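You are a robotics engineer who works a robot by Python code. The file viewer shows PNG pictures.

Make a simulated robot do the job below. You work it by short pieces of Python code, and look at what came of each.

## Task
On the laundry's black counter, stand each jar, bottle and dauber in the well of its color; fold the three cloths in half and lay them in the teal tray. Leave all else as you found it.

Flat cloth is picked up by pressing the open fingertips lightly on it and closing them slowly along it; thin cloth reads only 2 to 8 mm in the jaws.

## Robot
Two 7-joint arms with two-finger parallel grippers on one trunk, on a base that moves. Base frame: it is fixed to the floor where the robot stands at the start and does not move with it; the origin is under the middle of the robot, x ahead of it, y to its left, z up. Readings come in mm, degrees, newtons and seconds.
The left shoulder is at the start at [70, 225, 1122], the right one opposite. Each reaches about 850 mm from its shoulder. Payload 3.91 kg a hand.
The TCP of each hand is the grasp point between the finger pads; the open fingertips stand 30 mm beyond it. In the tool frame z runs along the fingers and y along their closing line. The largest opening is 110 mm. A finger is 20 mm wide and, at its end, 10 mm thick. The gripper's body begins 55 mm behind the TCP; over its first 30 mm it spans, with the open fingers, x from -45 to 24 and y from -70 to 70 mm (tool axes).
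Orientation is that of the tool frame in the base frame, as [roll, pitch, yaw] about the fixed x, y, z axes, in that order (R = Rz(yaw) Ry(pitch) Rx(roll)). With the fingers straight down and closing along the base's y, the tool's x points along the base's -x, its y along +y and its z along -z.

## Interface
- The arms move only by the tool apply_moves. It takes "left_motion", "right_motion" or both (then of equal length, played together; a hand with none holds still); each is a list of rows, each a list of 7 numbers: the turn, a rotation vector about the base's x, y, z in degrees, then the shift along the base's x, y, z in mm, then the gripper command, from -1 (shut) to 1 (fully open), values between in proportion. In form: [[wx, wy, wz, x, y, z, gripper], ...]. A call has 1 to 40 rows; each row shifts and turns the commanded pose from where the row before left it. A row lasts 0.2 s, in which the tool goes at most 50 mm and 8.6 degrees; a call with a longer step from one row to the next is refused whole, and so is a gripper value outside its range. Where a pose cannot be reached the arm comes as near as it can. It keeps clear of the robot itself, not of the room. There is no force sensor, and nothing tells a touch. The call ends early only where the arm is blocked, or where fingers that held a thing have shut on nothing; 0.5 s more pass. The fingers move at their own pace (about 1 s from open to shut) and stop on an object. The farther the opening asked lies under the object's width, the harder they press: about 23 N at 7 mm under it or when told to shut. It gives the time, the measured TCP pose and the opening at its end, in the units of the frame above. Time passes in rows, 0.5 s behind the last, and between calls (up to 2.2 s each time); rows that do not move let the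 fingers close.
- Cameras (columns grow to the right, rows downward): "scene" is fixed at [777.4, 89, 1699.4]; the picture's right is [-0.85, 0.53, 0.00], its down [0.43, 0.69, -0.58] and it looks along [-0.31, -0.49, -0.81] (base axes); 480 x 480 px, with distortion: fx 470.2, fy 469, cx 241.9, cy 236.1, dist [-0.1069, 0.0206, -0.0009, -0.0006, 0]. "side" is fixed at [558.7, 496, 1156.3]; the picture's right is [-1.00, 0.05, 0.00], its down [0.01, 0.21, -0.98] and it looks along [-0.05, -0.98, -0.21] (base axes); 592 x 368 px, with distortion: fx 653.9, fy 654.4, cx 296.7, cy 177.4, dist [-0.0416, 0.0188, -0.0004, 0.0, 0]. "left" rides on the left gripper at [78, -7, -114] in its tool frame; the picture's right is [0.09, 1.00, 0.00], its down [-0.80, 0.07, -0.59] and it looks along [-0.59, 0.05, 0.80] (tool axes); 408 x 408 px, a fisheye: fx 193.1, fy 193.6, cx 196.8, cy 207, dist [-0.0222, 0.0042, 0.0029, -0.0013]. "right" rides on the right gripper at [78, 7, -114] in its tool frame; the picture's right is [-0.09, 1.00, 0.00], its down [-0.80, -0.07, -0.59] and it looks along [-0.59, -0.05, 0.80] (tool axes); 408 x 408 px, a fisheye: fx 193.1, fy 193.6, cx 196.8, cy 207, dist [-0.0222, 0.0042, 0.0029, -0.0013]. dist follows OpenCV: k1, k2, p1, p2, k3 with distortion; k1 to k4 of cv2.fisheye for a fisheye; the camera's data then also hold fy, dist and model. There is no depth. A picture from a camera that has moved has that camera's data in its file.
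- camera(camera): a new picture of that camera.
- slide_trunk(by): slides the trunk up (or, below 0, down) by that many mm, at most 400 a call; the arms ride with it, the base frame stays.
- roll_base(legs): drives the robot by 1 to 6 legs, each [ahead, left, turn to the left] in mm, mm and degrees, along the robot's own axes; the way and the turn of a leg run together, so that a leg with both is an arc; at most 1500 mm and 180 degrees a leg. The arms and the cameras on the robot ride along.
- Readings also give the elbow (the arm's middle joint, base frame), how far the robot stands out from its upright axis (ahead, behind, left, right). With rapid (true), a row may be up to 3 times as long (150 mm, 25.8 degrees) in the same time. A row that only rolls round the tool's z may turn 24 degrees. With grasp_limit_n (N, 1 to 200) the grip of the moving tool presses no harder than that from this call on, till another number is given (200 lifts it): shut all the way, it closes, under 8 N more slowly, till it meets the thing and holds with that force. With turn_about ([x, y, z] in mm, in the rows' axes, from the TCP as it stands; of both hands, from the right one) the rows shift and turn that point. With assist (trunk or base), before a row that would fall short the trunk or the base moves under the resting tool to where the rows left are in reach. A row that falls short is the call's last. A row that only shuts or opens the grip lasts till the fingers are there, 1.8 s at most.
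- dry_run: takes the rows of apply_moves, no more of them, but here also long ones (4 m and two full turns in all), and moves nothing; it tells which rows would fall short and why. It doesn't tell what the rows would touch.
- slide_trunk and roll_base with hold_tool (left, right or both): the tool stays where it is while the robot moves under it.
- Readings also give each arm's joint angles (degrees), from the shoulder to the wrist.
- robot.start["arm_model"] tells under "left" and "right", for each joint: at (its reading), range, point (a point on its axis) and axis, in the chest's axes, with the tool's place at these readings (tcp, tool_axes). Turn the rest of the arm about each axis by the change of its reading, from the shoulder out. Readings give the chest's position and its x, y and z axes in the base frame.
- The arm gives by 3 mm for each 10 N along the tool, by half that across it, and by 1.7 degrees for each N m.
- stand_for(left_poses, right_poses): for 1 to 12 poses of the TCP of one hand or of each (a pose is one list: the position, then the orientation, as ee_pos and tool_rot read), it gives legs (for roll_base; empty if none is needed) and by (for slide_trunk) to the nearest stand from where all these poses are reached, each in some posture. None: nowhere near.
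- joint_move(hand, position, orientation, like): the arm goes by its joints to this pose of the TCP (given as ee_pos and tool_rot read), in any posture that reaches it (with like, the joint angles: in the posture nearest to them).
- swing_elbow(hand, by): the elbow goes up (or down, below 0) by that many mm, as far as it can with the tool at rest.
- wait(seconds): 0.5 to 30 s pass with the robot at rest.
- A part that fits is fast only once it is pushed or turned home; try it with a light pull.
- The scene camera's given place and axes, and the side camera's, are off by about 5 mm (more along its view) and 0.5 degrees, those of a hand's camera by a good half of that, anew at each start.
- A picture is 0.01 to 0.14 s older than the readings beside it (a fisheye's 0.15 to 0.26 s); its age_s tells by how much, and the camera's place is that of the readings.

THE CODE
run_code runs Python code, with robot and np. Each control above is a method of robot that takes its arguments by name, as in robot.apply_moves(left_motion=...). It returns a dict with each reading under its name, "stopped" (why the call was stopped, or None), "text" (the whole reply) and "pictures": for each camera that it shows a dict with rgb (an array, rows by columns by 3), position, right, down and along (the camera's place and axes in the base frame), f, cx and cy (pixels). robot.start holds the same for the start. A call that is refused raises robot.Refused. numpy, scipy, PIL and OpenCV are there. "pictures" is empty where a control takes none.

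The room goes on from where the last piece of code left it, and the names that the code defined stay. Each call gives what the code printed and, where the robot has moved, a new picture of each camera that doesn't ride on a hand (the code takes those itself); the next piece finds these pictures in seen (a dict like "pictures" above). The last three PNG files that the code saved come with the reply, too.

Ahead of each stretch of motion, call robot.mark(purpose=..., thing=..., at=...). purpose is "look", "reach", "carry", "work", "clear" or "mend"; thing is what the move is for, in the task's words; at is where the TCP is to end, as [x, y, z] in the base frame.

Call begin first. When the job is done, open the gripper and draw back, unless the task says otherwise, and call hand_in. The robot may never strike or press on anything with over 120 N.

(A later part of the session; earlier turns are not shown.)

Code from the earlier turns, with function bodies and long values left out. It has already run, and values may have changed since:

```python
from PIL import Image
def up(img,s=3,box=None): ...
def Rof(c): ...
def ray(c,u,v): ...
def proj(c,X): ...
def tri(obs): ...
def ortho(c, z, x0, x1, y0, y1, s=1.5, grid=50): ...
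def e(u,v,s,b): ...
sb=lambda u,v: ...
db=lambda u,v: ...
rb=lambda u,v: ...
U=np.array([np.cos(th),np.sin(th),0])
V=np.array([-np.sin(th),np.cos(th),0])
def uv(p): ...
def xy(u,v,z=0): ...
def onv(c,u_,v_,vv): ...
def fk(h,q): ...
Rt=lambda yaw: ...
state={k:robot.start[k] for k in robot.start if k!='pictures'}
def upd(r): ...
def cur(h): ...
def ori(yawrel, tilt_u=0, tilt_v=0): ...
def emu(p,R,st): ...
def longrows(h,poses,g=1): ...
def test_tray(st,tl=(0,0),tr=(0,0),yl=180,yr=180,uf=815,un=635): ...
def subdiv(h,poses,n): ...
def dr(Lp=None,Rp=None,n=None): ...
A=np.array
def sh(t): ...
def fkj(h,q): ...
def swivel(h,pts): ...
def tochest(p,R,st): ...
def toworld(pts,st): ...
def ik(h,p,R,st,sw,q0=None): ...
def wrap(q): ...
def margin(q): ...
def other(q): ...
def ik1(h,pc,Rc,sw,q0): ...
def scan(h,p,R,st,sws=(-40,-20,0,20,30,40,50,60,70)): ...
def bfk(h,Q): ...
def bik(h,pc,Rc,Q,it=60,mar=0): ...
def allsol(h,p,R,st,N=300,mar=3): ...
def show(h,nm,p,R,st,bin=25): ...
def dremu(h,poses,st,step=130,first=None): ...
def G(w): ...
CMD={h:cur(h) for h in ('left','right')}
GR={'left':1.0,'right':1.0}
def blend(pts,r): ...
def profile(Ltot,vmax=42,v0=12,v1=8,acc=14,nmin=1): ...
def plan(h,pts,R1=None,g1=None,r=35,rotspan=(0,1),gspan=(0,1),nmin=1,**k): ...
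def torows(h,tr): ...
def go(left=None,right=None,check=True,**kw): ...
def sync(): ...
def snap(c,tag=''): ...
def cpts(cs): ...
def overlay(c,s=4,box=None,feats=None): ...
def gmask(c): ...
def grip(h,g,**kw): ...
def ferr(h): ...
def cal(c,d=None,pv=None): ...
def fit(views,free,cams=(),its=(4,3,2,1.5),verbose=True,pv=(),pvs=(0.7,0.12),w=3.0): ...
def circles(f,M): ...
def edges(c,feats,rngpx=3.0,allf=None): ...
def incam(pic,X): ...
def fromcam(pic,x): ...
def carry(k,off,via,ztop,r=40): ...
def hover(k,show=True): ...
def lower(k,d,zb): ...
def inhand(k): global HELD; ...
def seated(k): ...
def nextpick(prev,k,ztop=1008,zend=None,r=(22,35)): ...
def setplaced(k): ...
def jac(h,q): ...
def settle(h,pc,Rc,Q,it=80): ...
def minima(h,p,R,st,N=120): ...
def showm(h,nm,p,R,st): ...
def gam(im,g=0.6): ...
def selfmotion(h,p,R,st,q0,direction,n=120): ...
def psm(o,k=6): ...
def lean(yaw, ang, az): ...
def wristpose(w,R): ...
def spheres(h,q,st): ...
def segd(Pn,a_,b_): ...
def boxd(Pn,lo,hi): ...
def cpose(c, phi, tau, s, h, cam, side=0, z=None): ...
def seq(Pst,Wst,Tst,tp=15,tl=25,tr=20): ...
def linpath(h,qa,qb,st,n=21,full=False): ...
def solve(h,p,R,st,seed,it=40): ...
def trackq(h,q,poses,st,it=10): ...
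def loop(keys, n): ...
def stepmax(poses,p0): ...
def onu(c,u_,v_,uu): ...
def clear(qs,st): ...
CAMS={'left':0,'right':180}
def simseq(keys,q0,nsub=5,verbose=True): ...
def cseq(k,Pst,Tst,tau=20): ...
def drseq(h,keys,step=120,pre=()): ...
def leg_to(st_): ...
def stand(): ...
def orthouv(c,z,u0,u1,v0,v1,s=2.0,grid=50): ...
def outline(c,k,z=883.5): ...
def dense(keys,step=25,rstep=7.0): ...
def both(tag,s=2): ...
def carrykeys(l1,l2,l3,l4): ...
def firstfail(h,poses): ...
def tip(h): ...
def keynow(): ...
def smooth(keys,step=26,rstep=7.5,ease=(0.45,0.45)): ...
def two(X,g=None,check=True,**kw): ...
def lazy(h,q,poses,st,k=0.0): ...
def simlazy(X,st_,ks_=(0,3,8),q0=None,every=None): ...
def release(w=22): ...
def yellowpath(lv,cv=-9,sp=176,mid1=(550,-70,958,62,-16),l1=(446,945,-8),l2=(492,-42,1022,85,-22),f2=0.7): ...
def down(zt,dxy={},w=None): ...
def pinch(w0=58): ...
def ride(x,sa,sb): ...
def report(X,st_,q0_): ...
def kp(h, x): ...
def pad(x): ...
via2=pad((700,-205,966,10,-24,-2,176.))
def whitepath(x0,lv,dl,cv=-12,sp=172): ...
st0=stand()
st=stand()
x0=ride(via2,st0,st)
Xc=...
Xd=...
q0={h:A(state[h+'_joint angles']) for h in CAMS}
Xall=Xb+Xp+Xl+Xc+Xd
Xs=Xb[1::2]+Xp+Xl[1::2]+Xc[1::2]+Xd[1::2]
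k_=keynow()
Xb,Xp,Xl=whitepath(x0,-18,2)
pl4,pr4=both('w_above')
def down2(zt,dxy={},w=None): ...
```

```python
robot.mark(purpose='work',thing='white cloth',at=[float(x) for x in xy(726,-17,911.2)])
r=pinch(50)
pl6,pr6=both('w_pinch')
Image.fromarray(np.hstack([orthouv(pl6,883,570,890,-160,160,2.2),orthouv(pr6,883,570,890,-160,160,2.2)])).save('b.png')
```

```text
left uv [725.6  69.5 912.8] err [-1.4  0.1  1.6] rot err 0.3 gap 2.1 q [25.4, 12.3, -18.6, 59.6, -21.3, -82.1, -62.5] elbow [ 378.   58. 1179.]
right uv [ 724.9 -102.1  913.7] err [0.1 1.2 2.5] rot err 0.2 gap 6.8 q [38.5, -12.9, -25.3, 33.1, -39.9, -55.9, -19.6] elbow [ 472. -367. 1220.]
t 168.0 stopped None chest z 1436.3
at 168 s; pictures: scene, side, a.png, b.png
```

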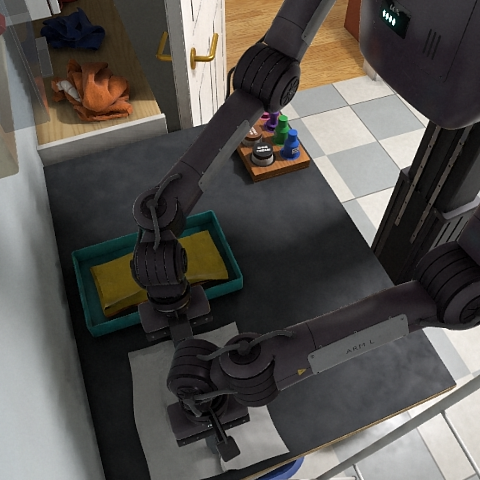

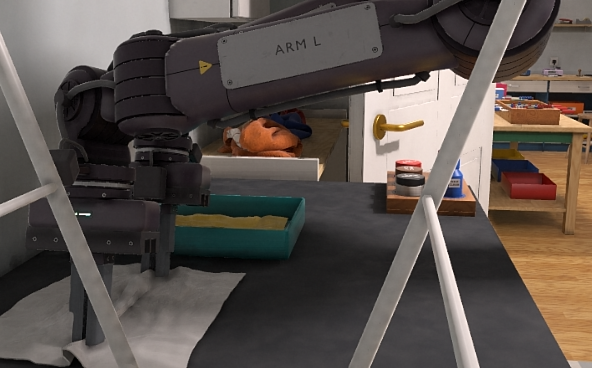

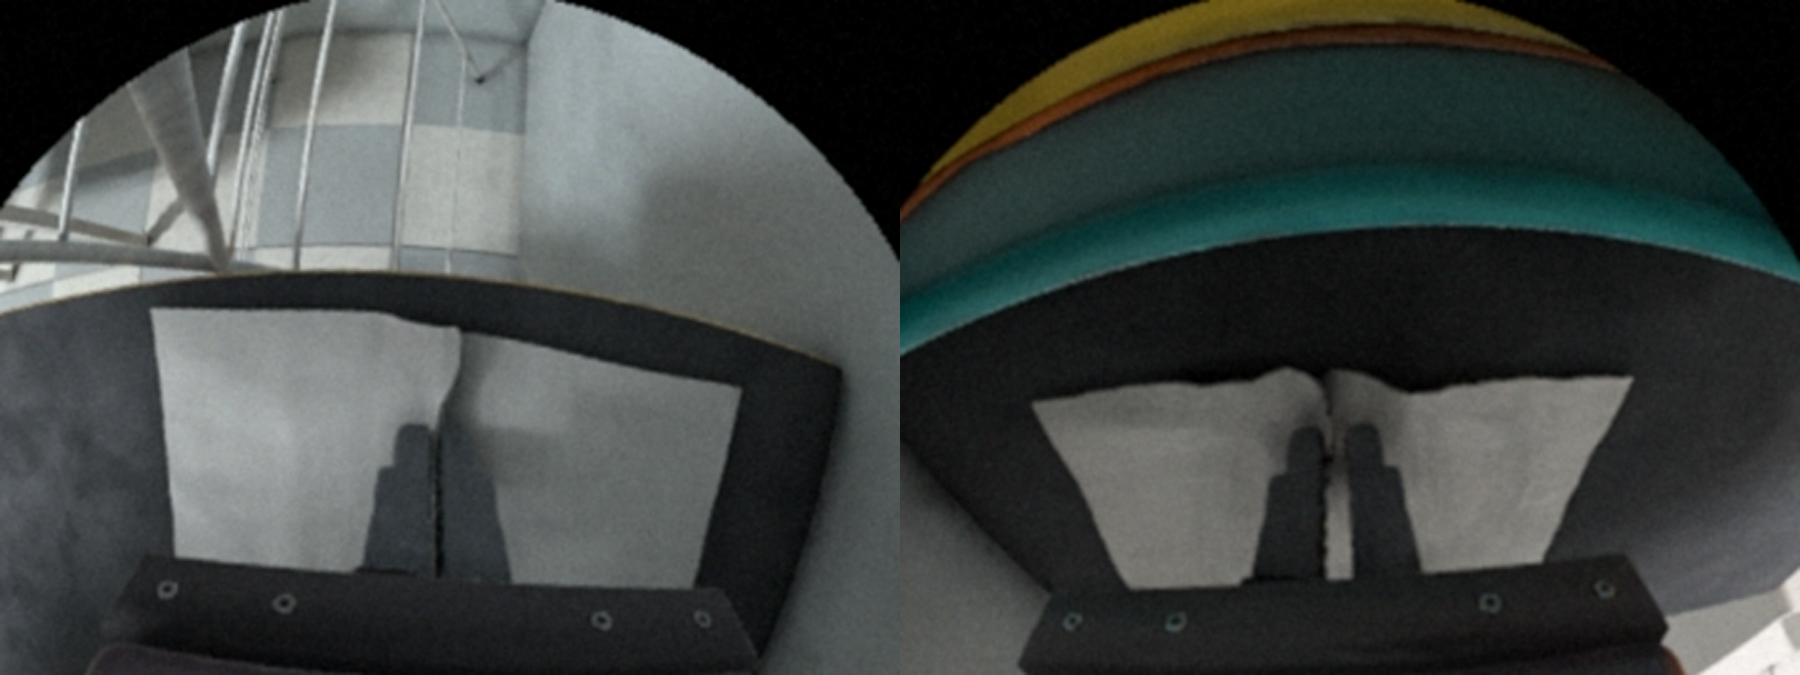

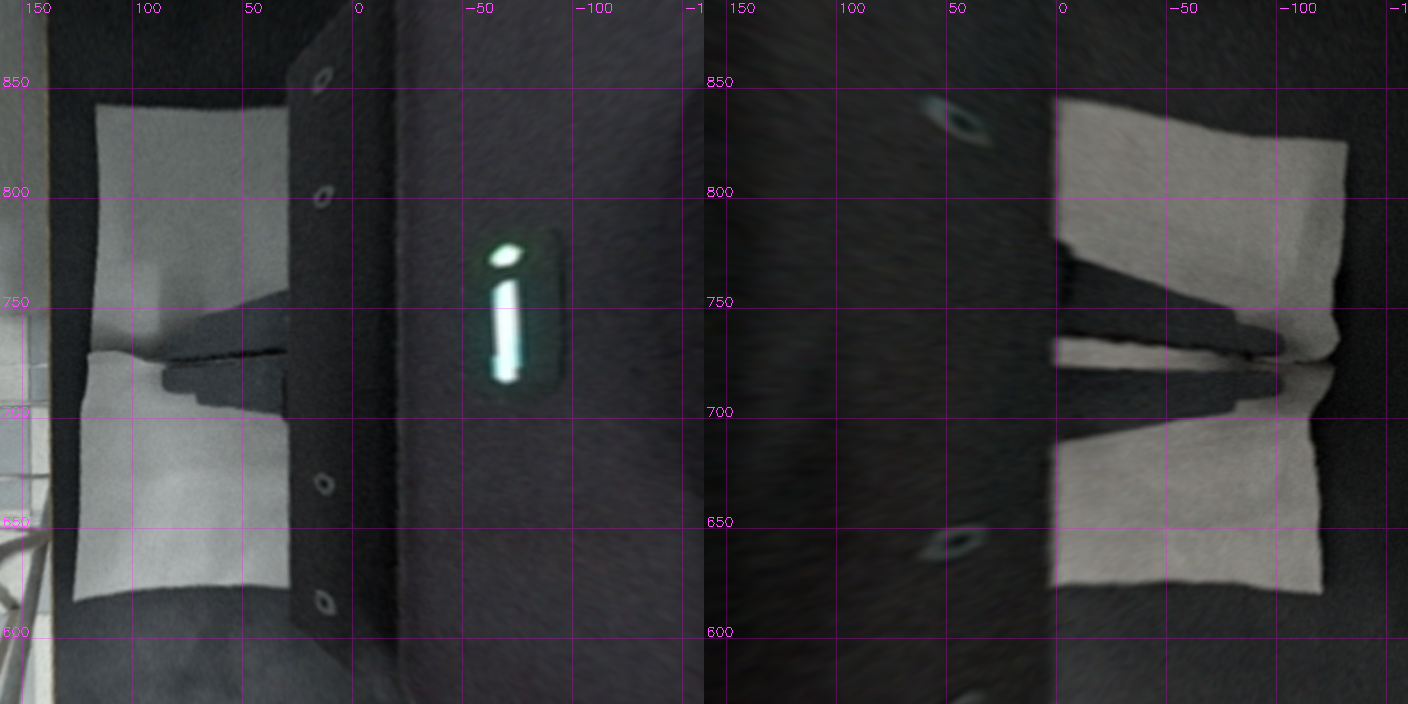

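```python
Image.fromarray(np.hstack([up(pl6['rgb'],8,(150,115,250,235)),up(pr6['rgb'],8,(145,115,245,235))])).save('a.png')
Image.fromarray(up(seen['side']['rgb'],5,(0,230,260,368))).save('b.png')
```

```text
at 168 s; pictures: a.png, b.png
```

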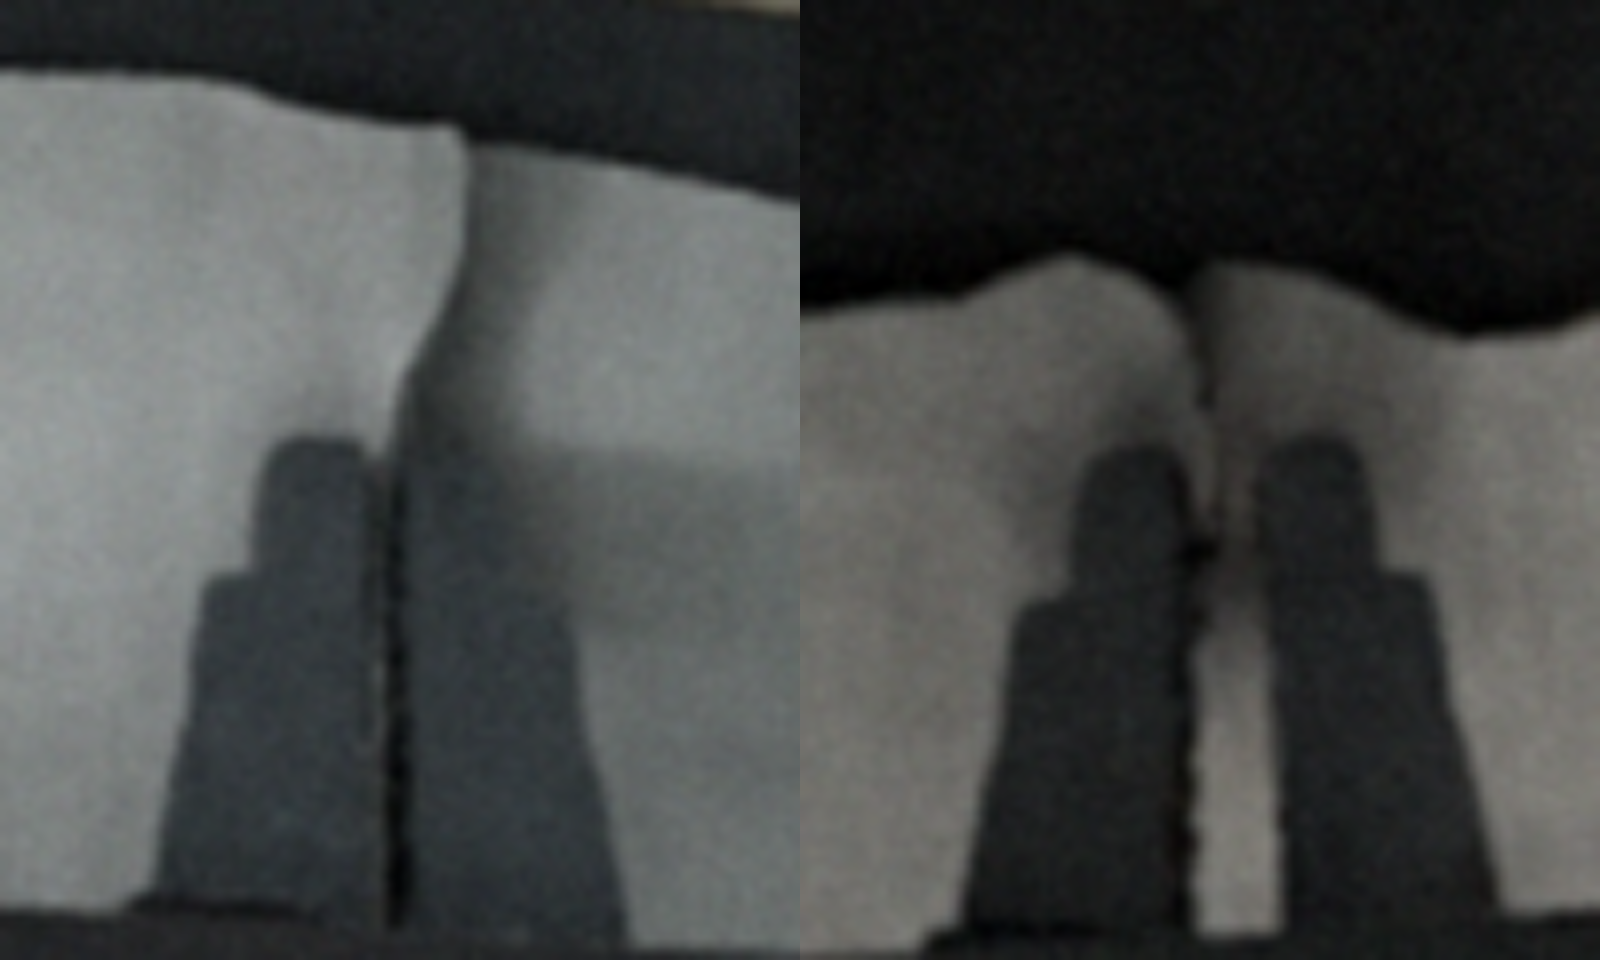

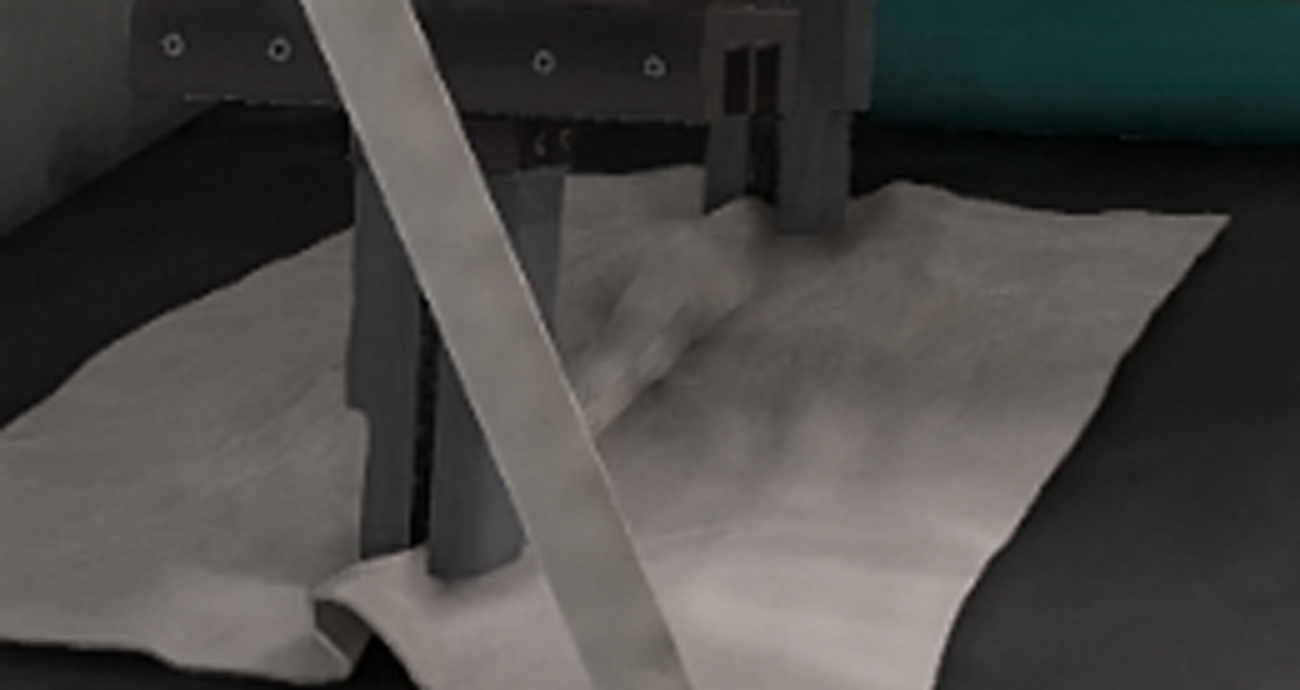

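```python
k_=keynow(); print(np.round(k_,1))
xs=A([*k_[:4],0,-18,k_[4],0,2],float)
for h in CAMS: print(h,kp(h,xs)[0]-CMD[h][0],np.degrees((kp(h,xs)[1]*CMD[h][1].inv()).magnitude()))
Xl=smooth([xs,(722,-12,942,90,-6,-18,171,0,2),(708,-26,1018,85,-19,-14,170,0,2),(700,-60,1044,72,-25,-9,170,0,1)],step=30,rstep=8)
Xc=smooth([Xl[-1],pad((704,-155,1045,48,-27,-4,170)),pad((713,-255,1044,22,-28,0,170)),pad((721,-341,1040,.5,-28,2,170))],step=33)
Xd=smooth([Xc[-1]]+[pad(x+(170,)) for x in [(720,-343,1010,.5,-26,3),(721,-327,990,.5,-24,5),(722,-299,966,.5,-22,8),(722,-268,939,.5,-21,12),(723,-234,907,.5,-20,16)]],step=15)
q0={h:A(state[h+'_joint angles']) for h in CAMS}
print(report(Xl+Xc+Xd,st,q0)[0],len(Xl),len(Xc),len(Xd))
Xs=Xl+Xc+Xd
for h in CAMS: print(h,len(Xs),firstfail(h,[kp(h,x) for x in Xs]))
```

```text
[726.   -8.  882.5  89.3 172. ]
left [0.  0.  0.1] 0.6661999701831091
right [ 0.  -0.  -0.1] 0.6661999701831338
arms 40 rack 34 wall 55 fuse 77 chest 11 | m 10 10 q4 44 35 cam q6 -89 err 0 9 13 14
left 36 (14, 'the arm would meet the other arm')
right 36 (None, 'ok')
at 168 s; pictures: scene, side
```

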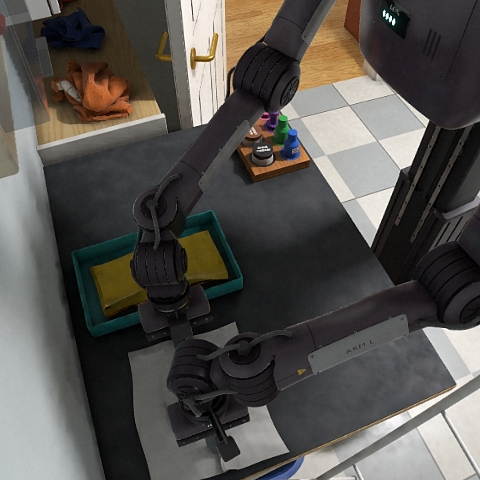

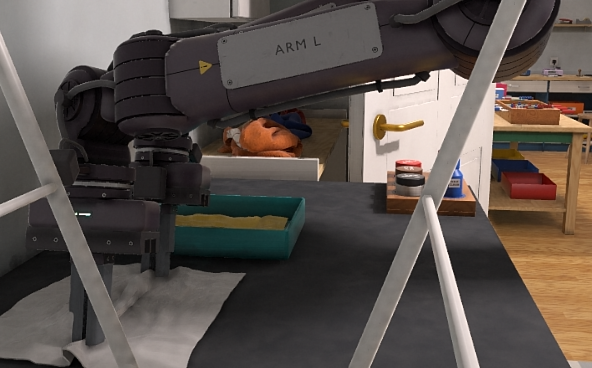

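```python
robot.mark(purpose='work',thing='white cloth',at=[float(x) for x in (kp('left',Xl[-1])[0]+kp('right',Xl[-1])[0])/2])
r=two(Xl)
pl7,pr7=both('w_lift')
Image.fromarray(up(seen['side']['rgb'],3,(0,60,400,368))).save('b.png')
```

```text
left uv [ 713.6   17.  1070.9] err [-0.   0.2 -0. ] rot err 0.2 gap 2.1 q [8.4, 10.8, -5.9, 103.8, -36.0, -84.9, -70.1] elbow [ 299.   47. 1147.]
right uv [ 660.9 -145.  1071.1] err [-0.1  0.5  0.3] rot err 0.3 gap 2.9 q [18.0, 4.2, -41.8, 99.4, -35.4, -85.4, 12.2] elbow [ 393. -459. 1156.]
t 170.9 stopped None chest z 1436.2
at 171 s; pictures: scene, side, a.png, b.png
```

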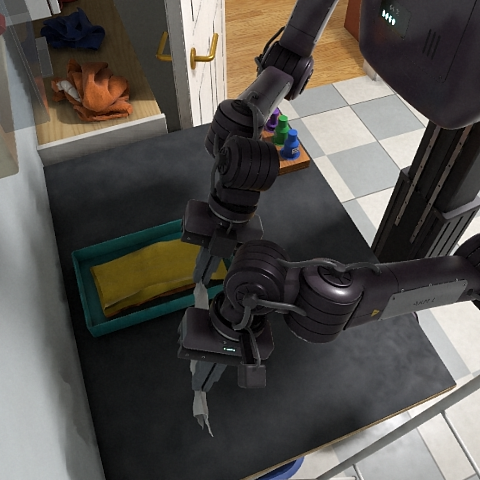

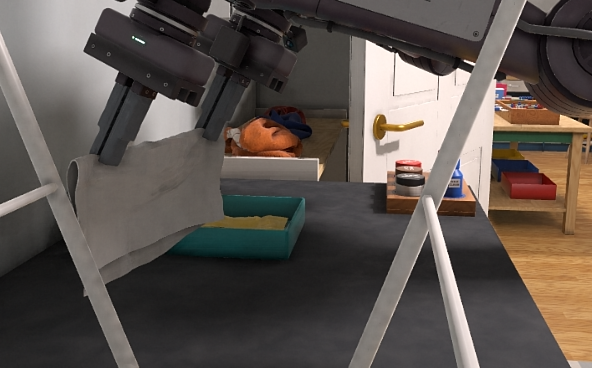

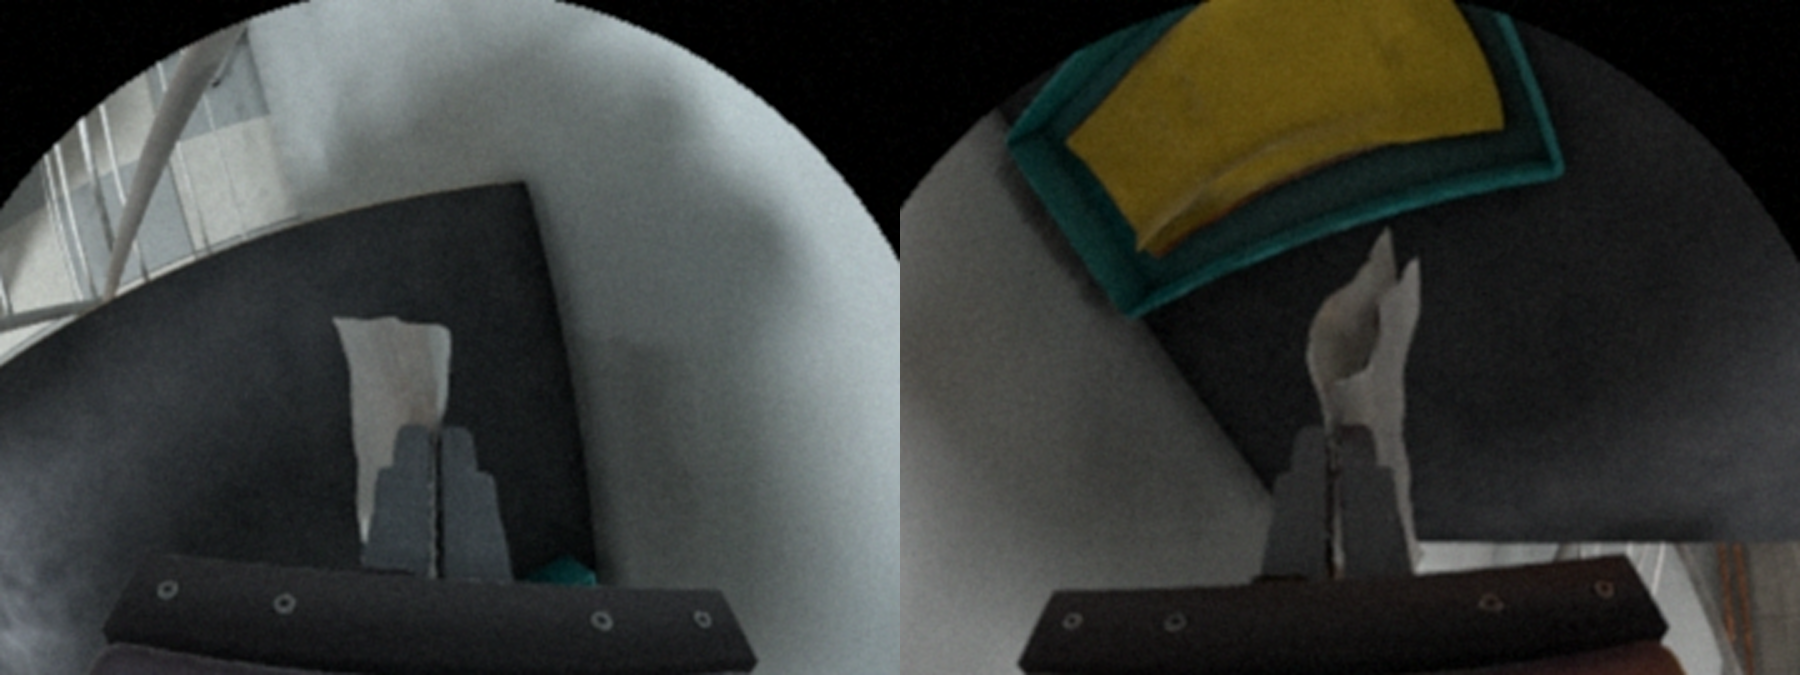

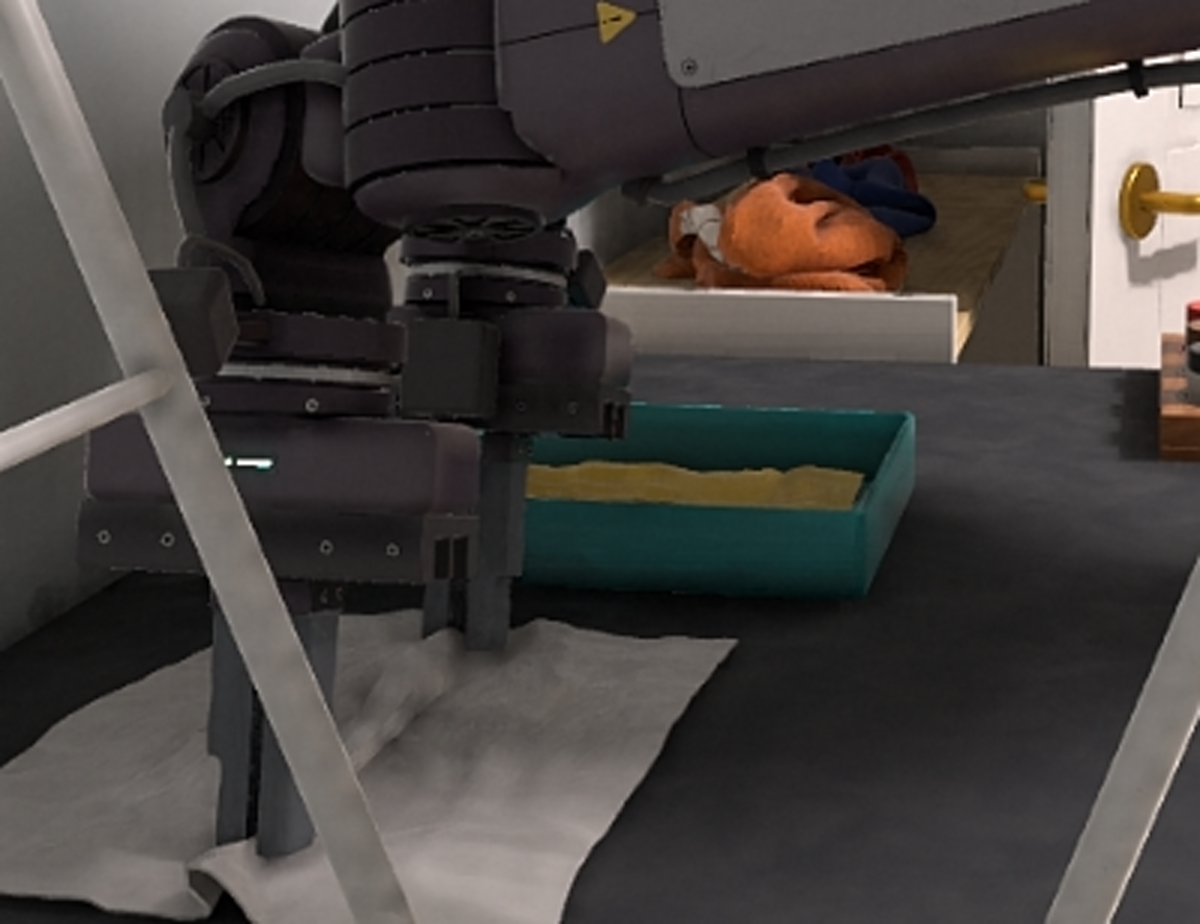

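```python
sd=snap('side','w_lift'); sc=snap('scene','w_lift')
Image.fromarray(up(sd['rgb'],7,(55,115,245,305))).save('a.png')
Image.fromarray(up(pr7['rgb'],10,(160,80,260,240))).save('b.png')
Image.fromarray(up(sc['rgb'],7,(160,260,260,450))).save('c.png')
print(uv(tip('left')),uv(tip('right')))
for h in CAMS: print(proj(cal(sd),tip(h)[None]))
```

```text
[ 726.3   20.8 1044. ] [ 673.7 -140.8 1044. ]
[[102.2 160.3]]
[[203.6 136.8]]
at 172 s; pictures: a.png, b.png, c.png
```

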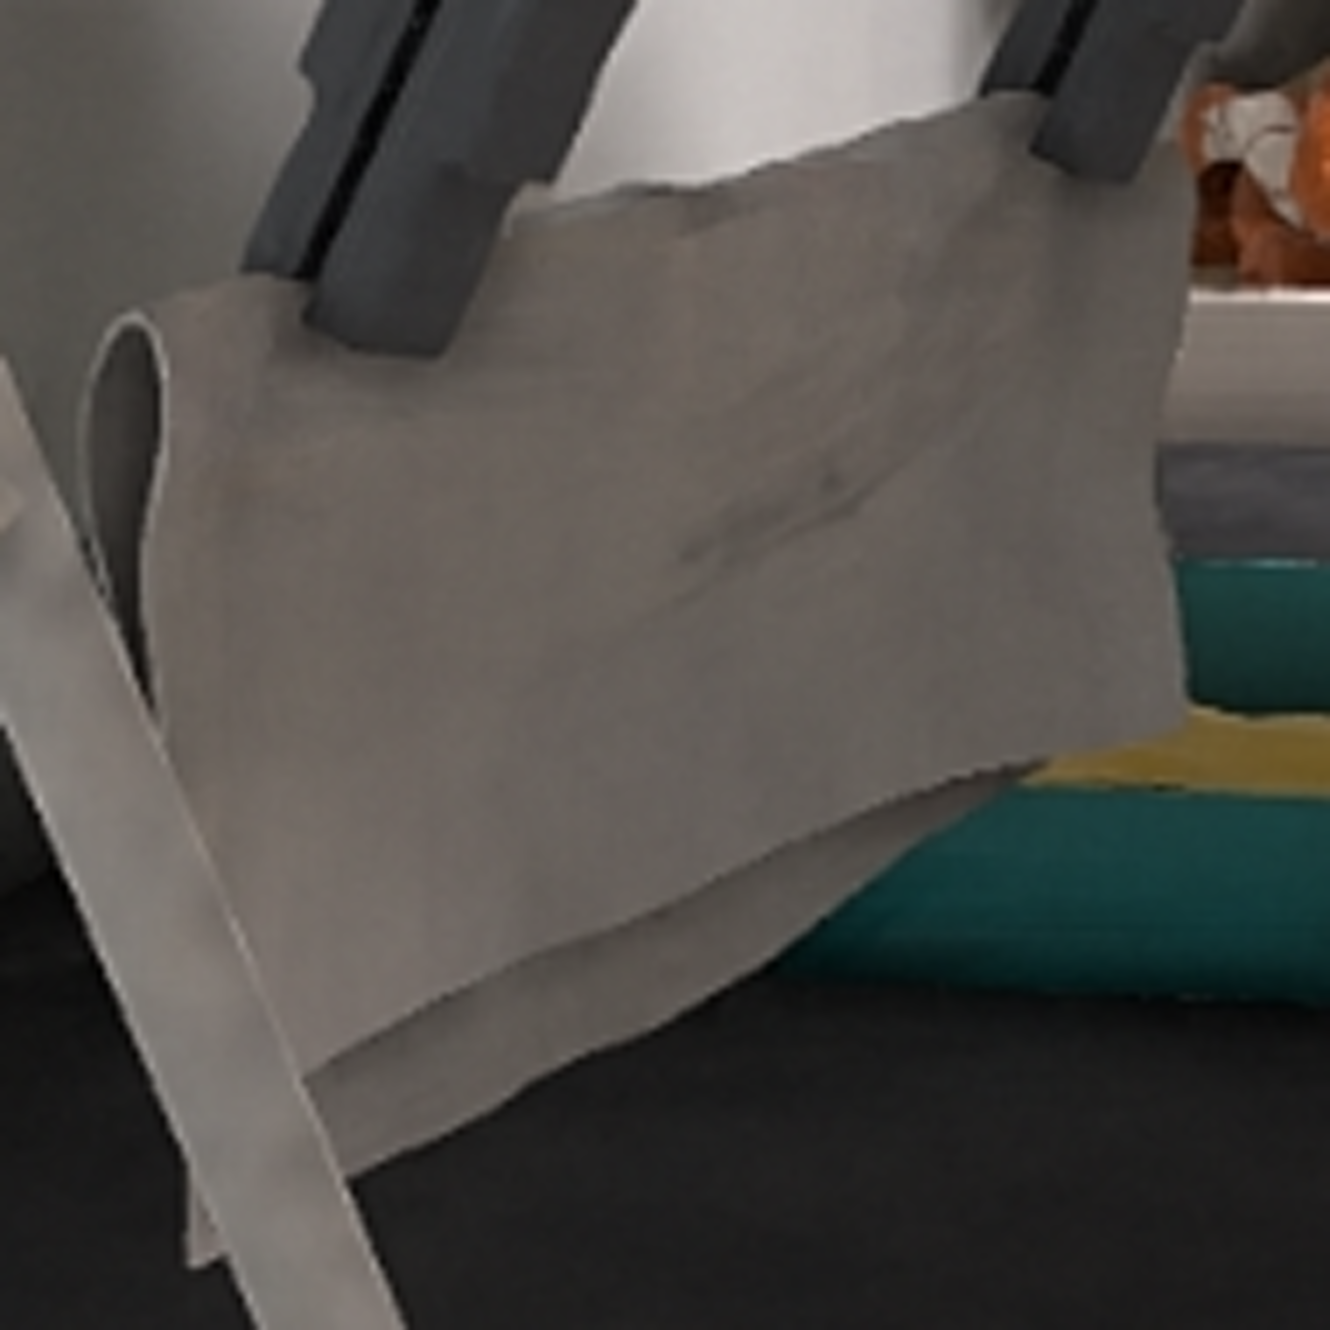

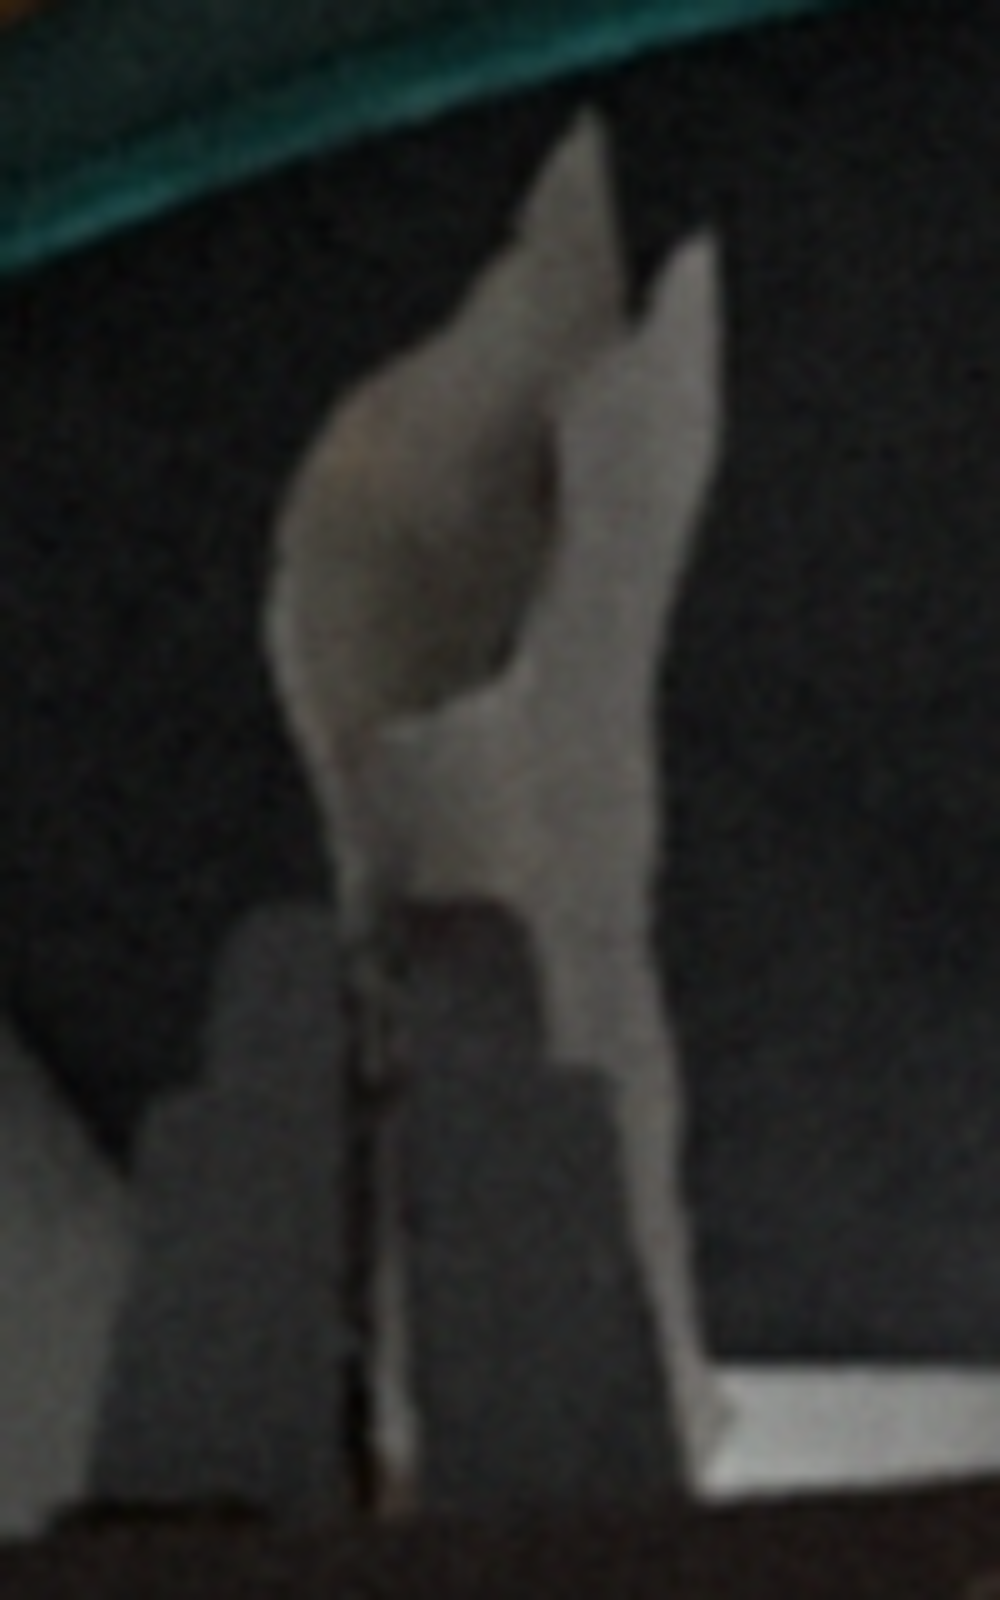

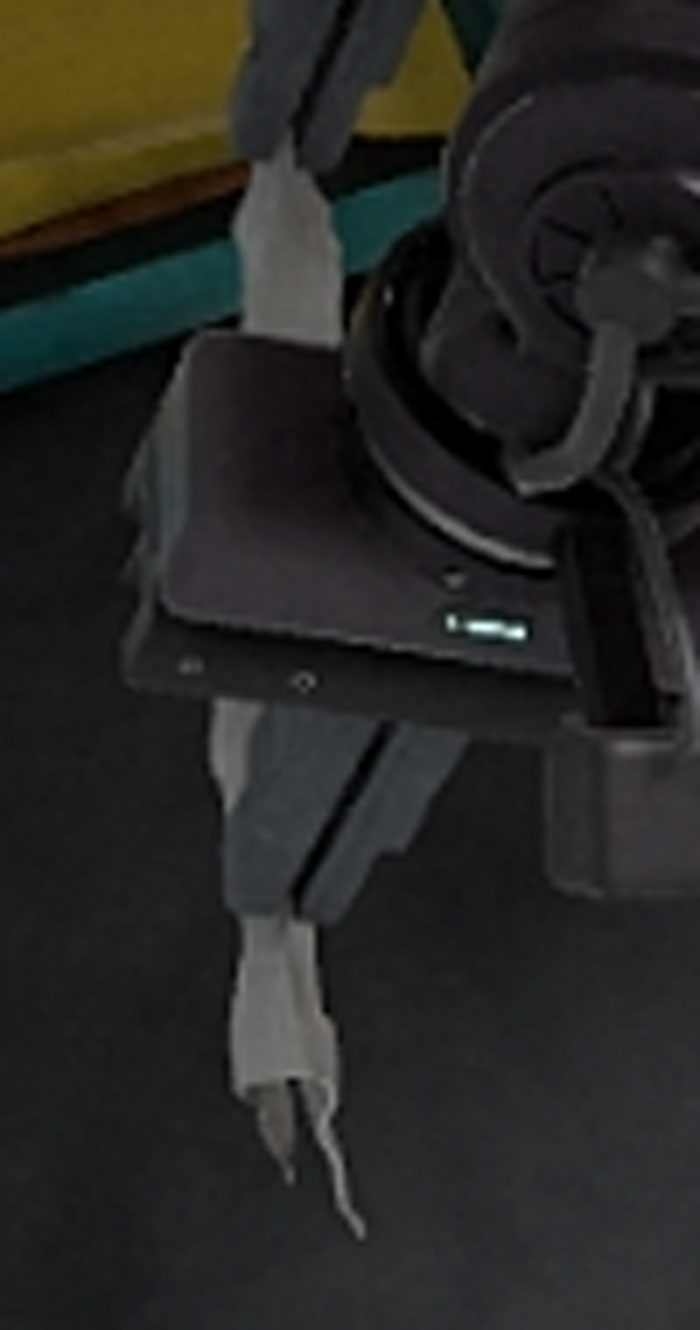

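```python
c=cal(sd); a_,b_=tip('left'),tip('right'); n=np.cross(a_-b_,[0,0,1]); n/=np.linalg.norm(n)
for nm,(x,y) in {'far L corner':(190,1268),'far':(350,1178),'far mid':(780,955),'near':(305,1075),'near mid':(780,850),'near R corner':(1185,722),'fold L':(135,312),'fold mid':(650,185),'fold R':(1185,140)}.items():
    d=ray(c,55+x/7-.5,115+y/7-.5); t=(a_-c['position'])@n/(d@n); P=c['position']+t*d
    print(nm,uv(P), 's %.0f'%((P-(a_+b_)/2)@(a_-b_)/np.linalg.norm(a_-b_)))
Xc=smooth([Xl[-1],pad((704,-155,1050,48,-27,-4,170)),pad((713,-255,1050,22,-29,0,170)),pad((720,-339,1036,.5,-28,2,170))],step=33)
Xd=smooth([Xc[-1]]+[pad(x+(170,)) for x in [(720,-341,1016,.5,-26,3),(721,-328,999,.5,-25,4),(722,-300,975,.5,-23,7),(722,-270,948,.5,-21,10),(722,-244,923,.5,-20,12),(722,-224,905,.5,-20,13)]],step=15)
q0={h:A(state[h+'_joint angles']) for h in CAMS}
print(report(Xc+Xd,st,q0)[0],len(Xc),len(Xd))
for h in CAMS: print(h,firstfail(h,[kp(h,x) for x in Xc+Xd]))
```

```text
far L corner [738.2  57.6 921.1] s 124
far [728.6  28.1 923.3] s 93
far mid [698.4 -65.1 927. ] s -5
near [730.9  35.  940.8] s 100
near mid [698.  -66.2 944. ] s -7
near R corner [ 661.6 -178.2  935.8] s -124
fold L [ 737.4   55.  1051.1] s 121
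fold mid [ 705.4  -43.5 1053.3] s 17
fold R [ 660.2 -182.5 1041.1] s -129
arms 41 rack 81 wall 56 fuse 74 chest 26 | m 10 19 q4 44 84 cam q6 -90 err 0 13 14
left (6, 'the arm would meet the other arm')
right (None, 'ok')
at 172 s; pictures: scene, side
```

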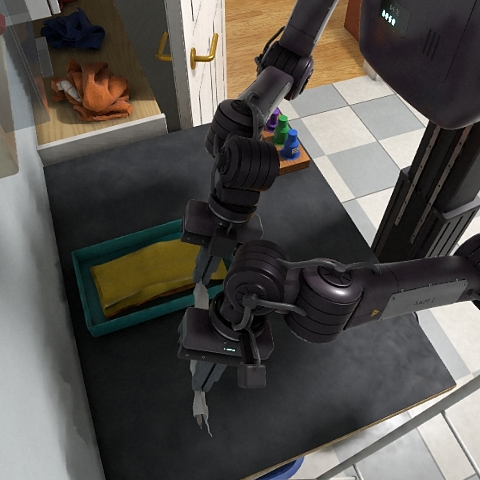

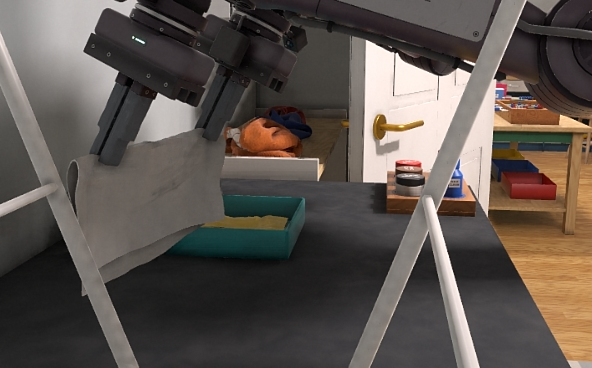

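```python
Xc=smooth([Xl[-1],pad((705,-155,1051,48,-27,-4,170)),pad((715,-255,1050,22,-29,0,170)),pad((723,-338,1034,.3,-27.5,2,170))],step=33)
print(firstfail('right',[kp('right',x) for x in Xc]))
robot.mark(purpose='carry',thing='white cloth',at=[float(x) for x in xy(714,-218,933)])
r=two(Xc)
pl8,pr8=both('w_over')
sd=snap('side','w_over'); Image.fromarray(up(sd['rgb'],5,(60,80,330,280))).save('b.png')
```

```text
(None, 'ok')
DRY left hand would fall short: row 6..13 (row 6: the arm would meet the other arm; short by 20.0 mm and 4.0 degrees; another posture of the arm reaches the last pose
left uv [ 794.1 -335.8 1060.7] err [0.1 0.8 0.1] rot err 0.2 gap 2.2 q [48.3, -11.4, -54.4, 54.2, -36.8, -67.6, -94.1] elbow [ 472.  -66. 1252.]
right uv [ 624.6 -336.7 1061.1] err [0.6 0.6 0.5] rot err 0.2 gap 2.9 q [-3.8, 28.6, -32.6, 124.3, -6.5, -86.2, 52.5] elbow [ 297. -594. 1167.]
t 175.5 stopped None chest z 1436.3
at 176 s; pictures: scene, side, a.png, b.png
```

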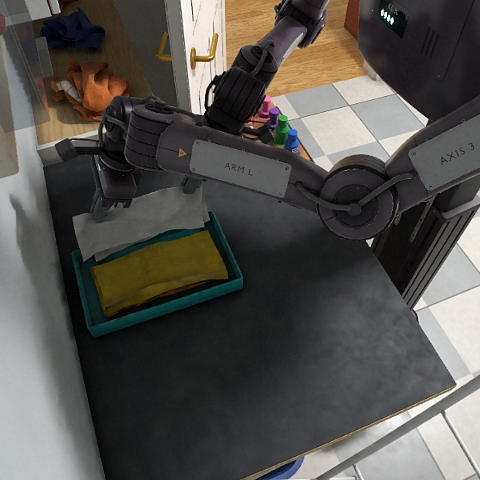

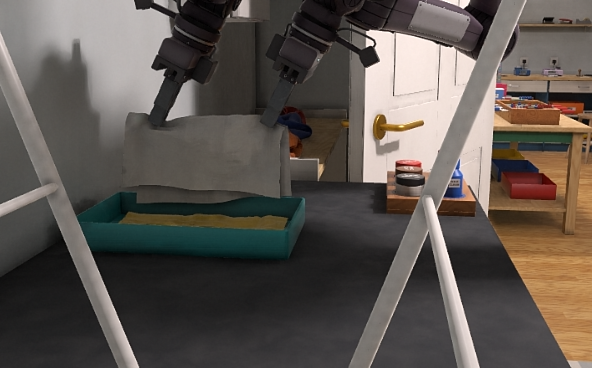

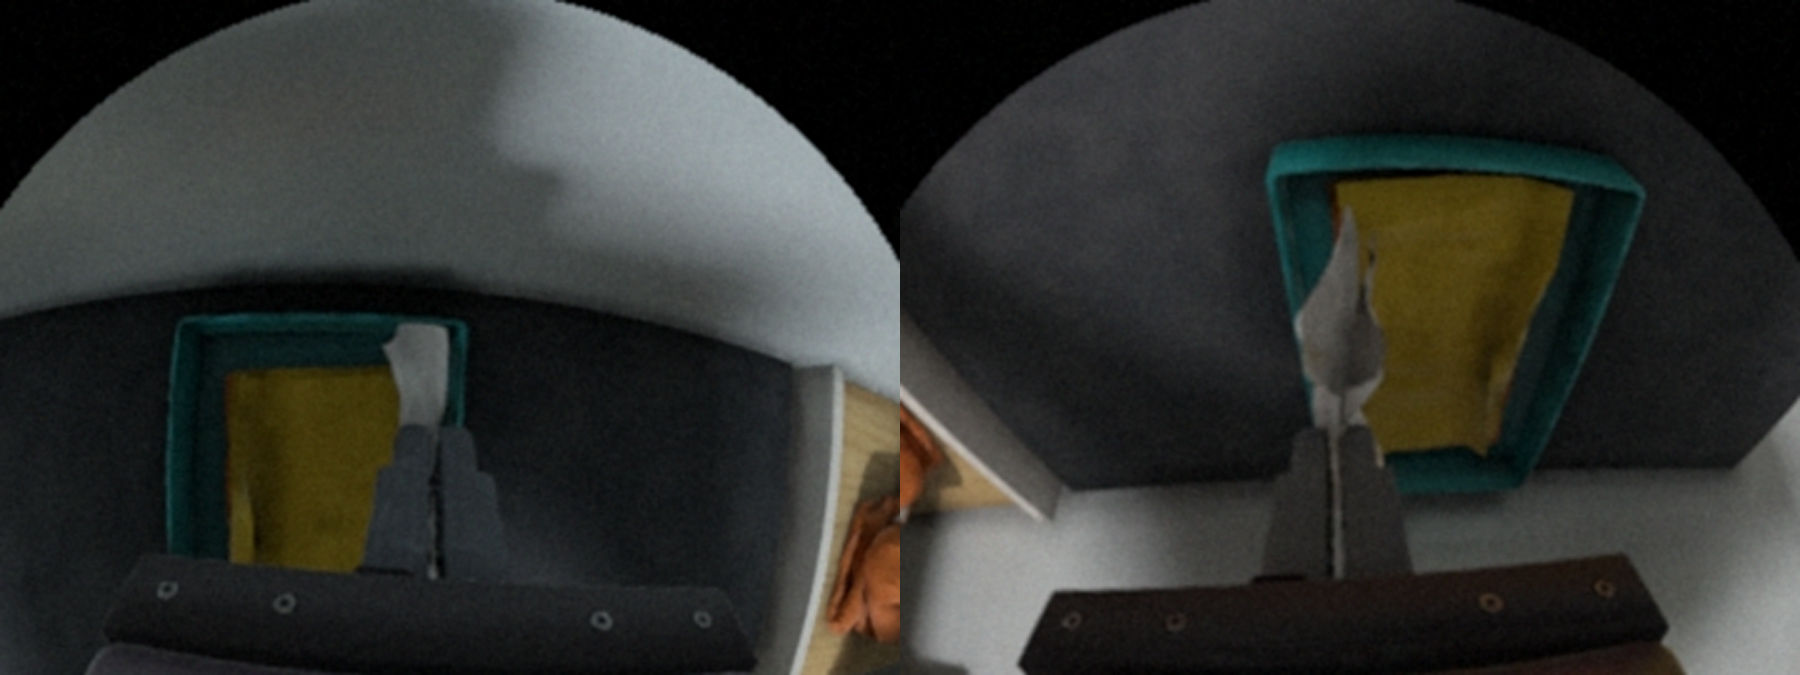

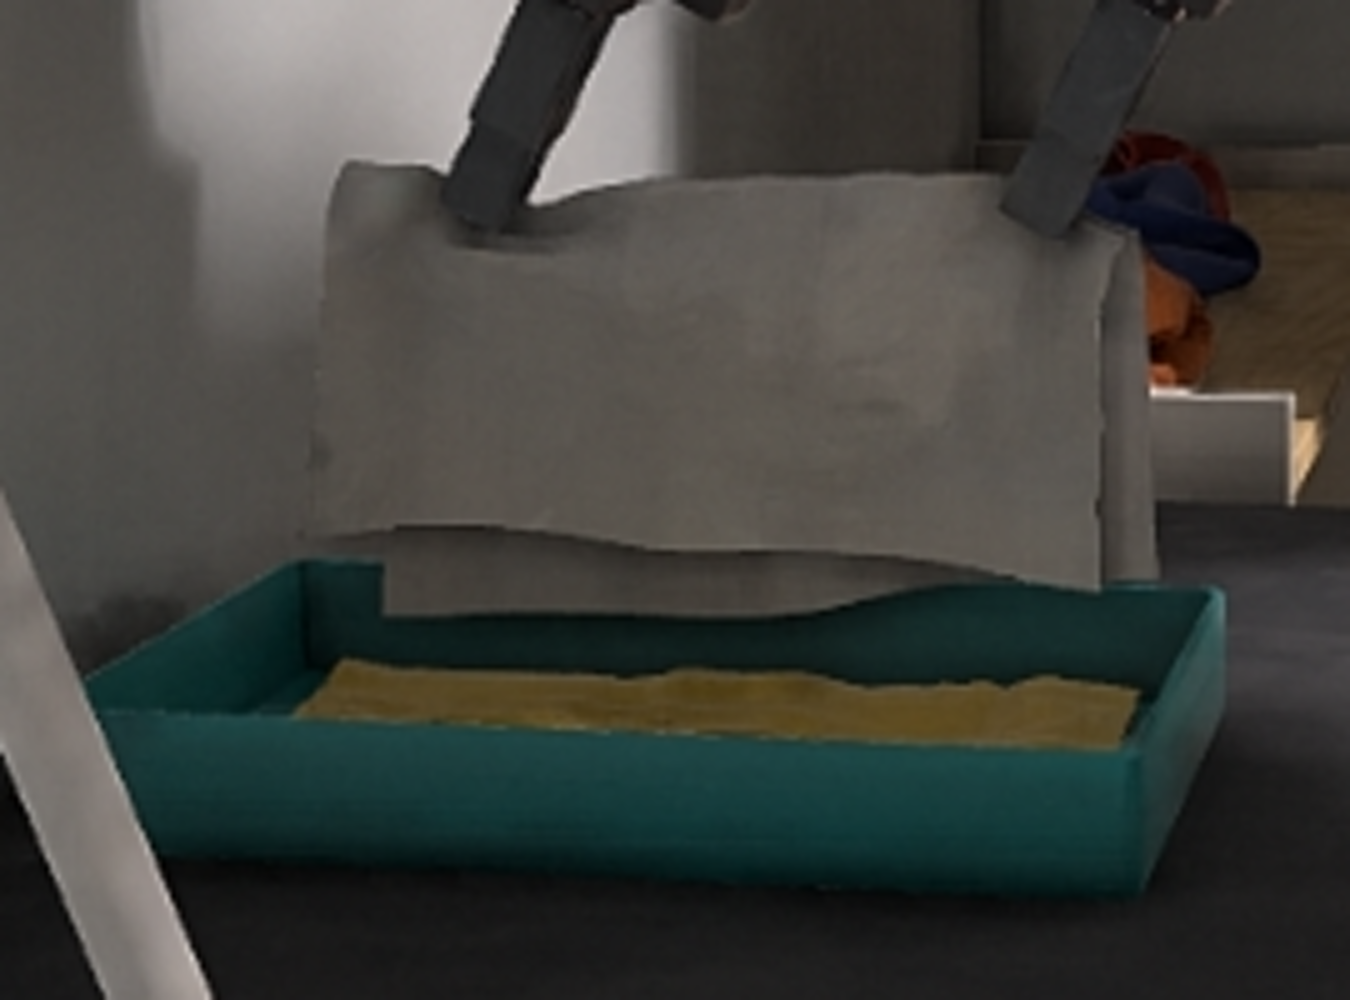

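```python
sc=snap('scene','w_over')
Image.fromarray(up(sc['rgb'],8,(60,170,230,290))).save('a.png')
Image.fromarray(np.hstack([up(pl8['rgb'],9,(150,110,230,200)),up(pr8['rgb'],9,(165,70,245,160))])).save('b.png')
for nm,obs in {'near L':[(cal(sd),120.5,187.5),(cal(pl8),177.5,137.5)],'near R':[(cal(sd),279.5,197.5),(cal(pr8),212.5,93.5)],'far R':[(cal(sd),291.5,196),(cal(pr8),202.7,81.5)]}.items():
    X,e=tri(obs); print(nm,uv(X),e)
c=cal(sd)
for nm,(x,y) in {'far L':(385,615),'far mid':(750,617),'far 3/4':(950,585),'near 1/8':(450,525),'near mid':(750,550),'fold L':(345,163),'fold R':(1135,232),'fold mid':(800,175)}.items():
    d=ray(c,60+x/5-.5,80+y/5-.5); t=(-336-uv(c['position'])[1])/(d@V); print(nm,uv(c['position']+t*d))
print(uv(tip('left')),uv(tip('right')))
```

```text
near L [ 860.  -315.1  937.7] [array([-1.3, -0.2]), array([0.4, 1.3])]
near R [ 615.5 -318.   930.7] [array([-0.8, -0.5]), array([-0.1, -1.1])]
far R [ 599.2 -327.8  931. ] [array([-0.6, -0.3]), array([-0.1, -0.9])]
far L [ 842.3 -336.   909.5]
far mid [ 725.5 -336.   913.3]
far 3/4 [ 663.2 -336.   925.5]
near 1/8 [ 819.8 -336.   938.8]
near mid [ 724.9 -336.   934.1]
fold L [ 847.6 -336.  1049.4]
fold R [ 606.7 -336.  1033. ]
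fold mid [ 706.6 -336.  1048. ]
[ 808.  -337.6 1034. ] [ 638.  -338.4 1034. ]
at 176 s; pictures: a.png, b.png
```

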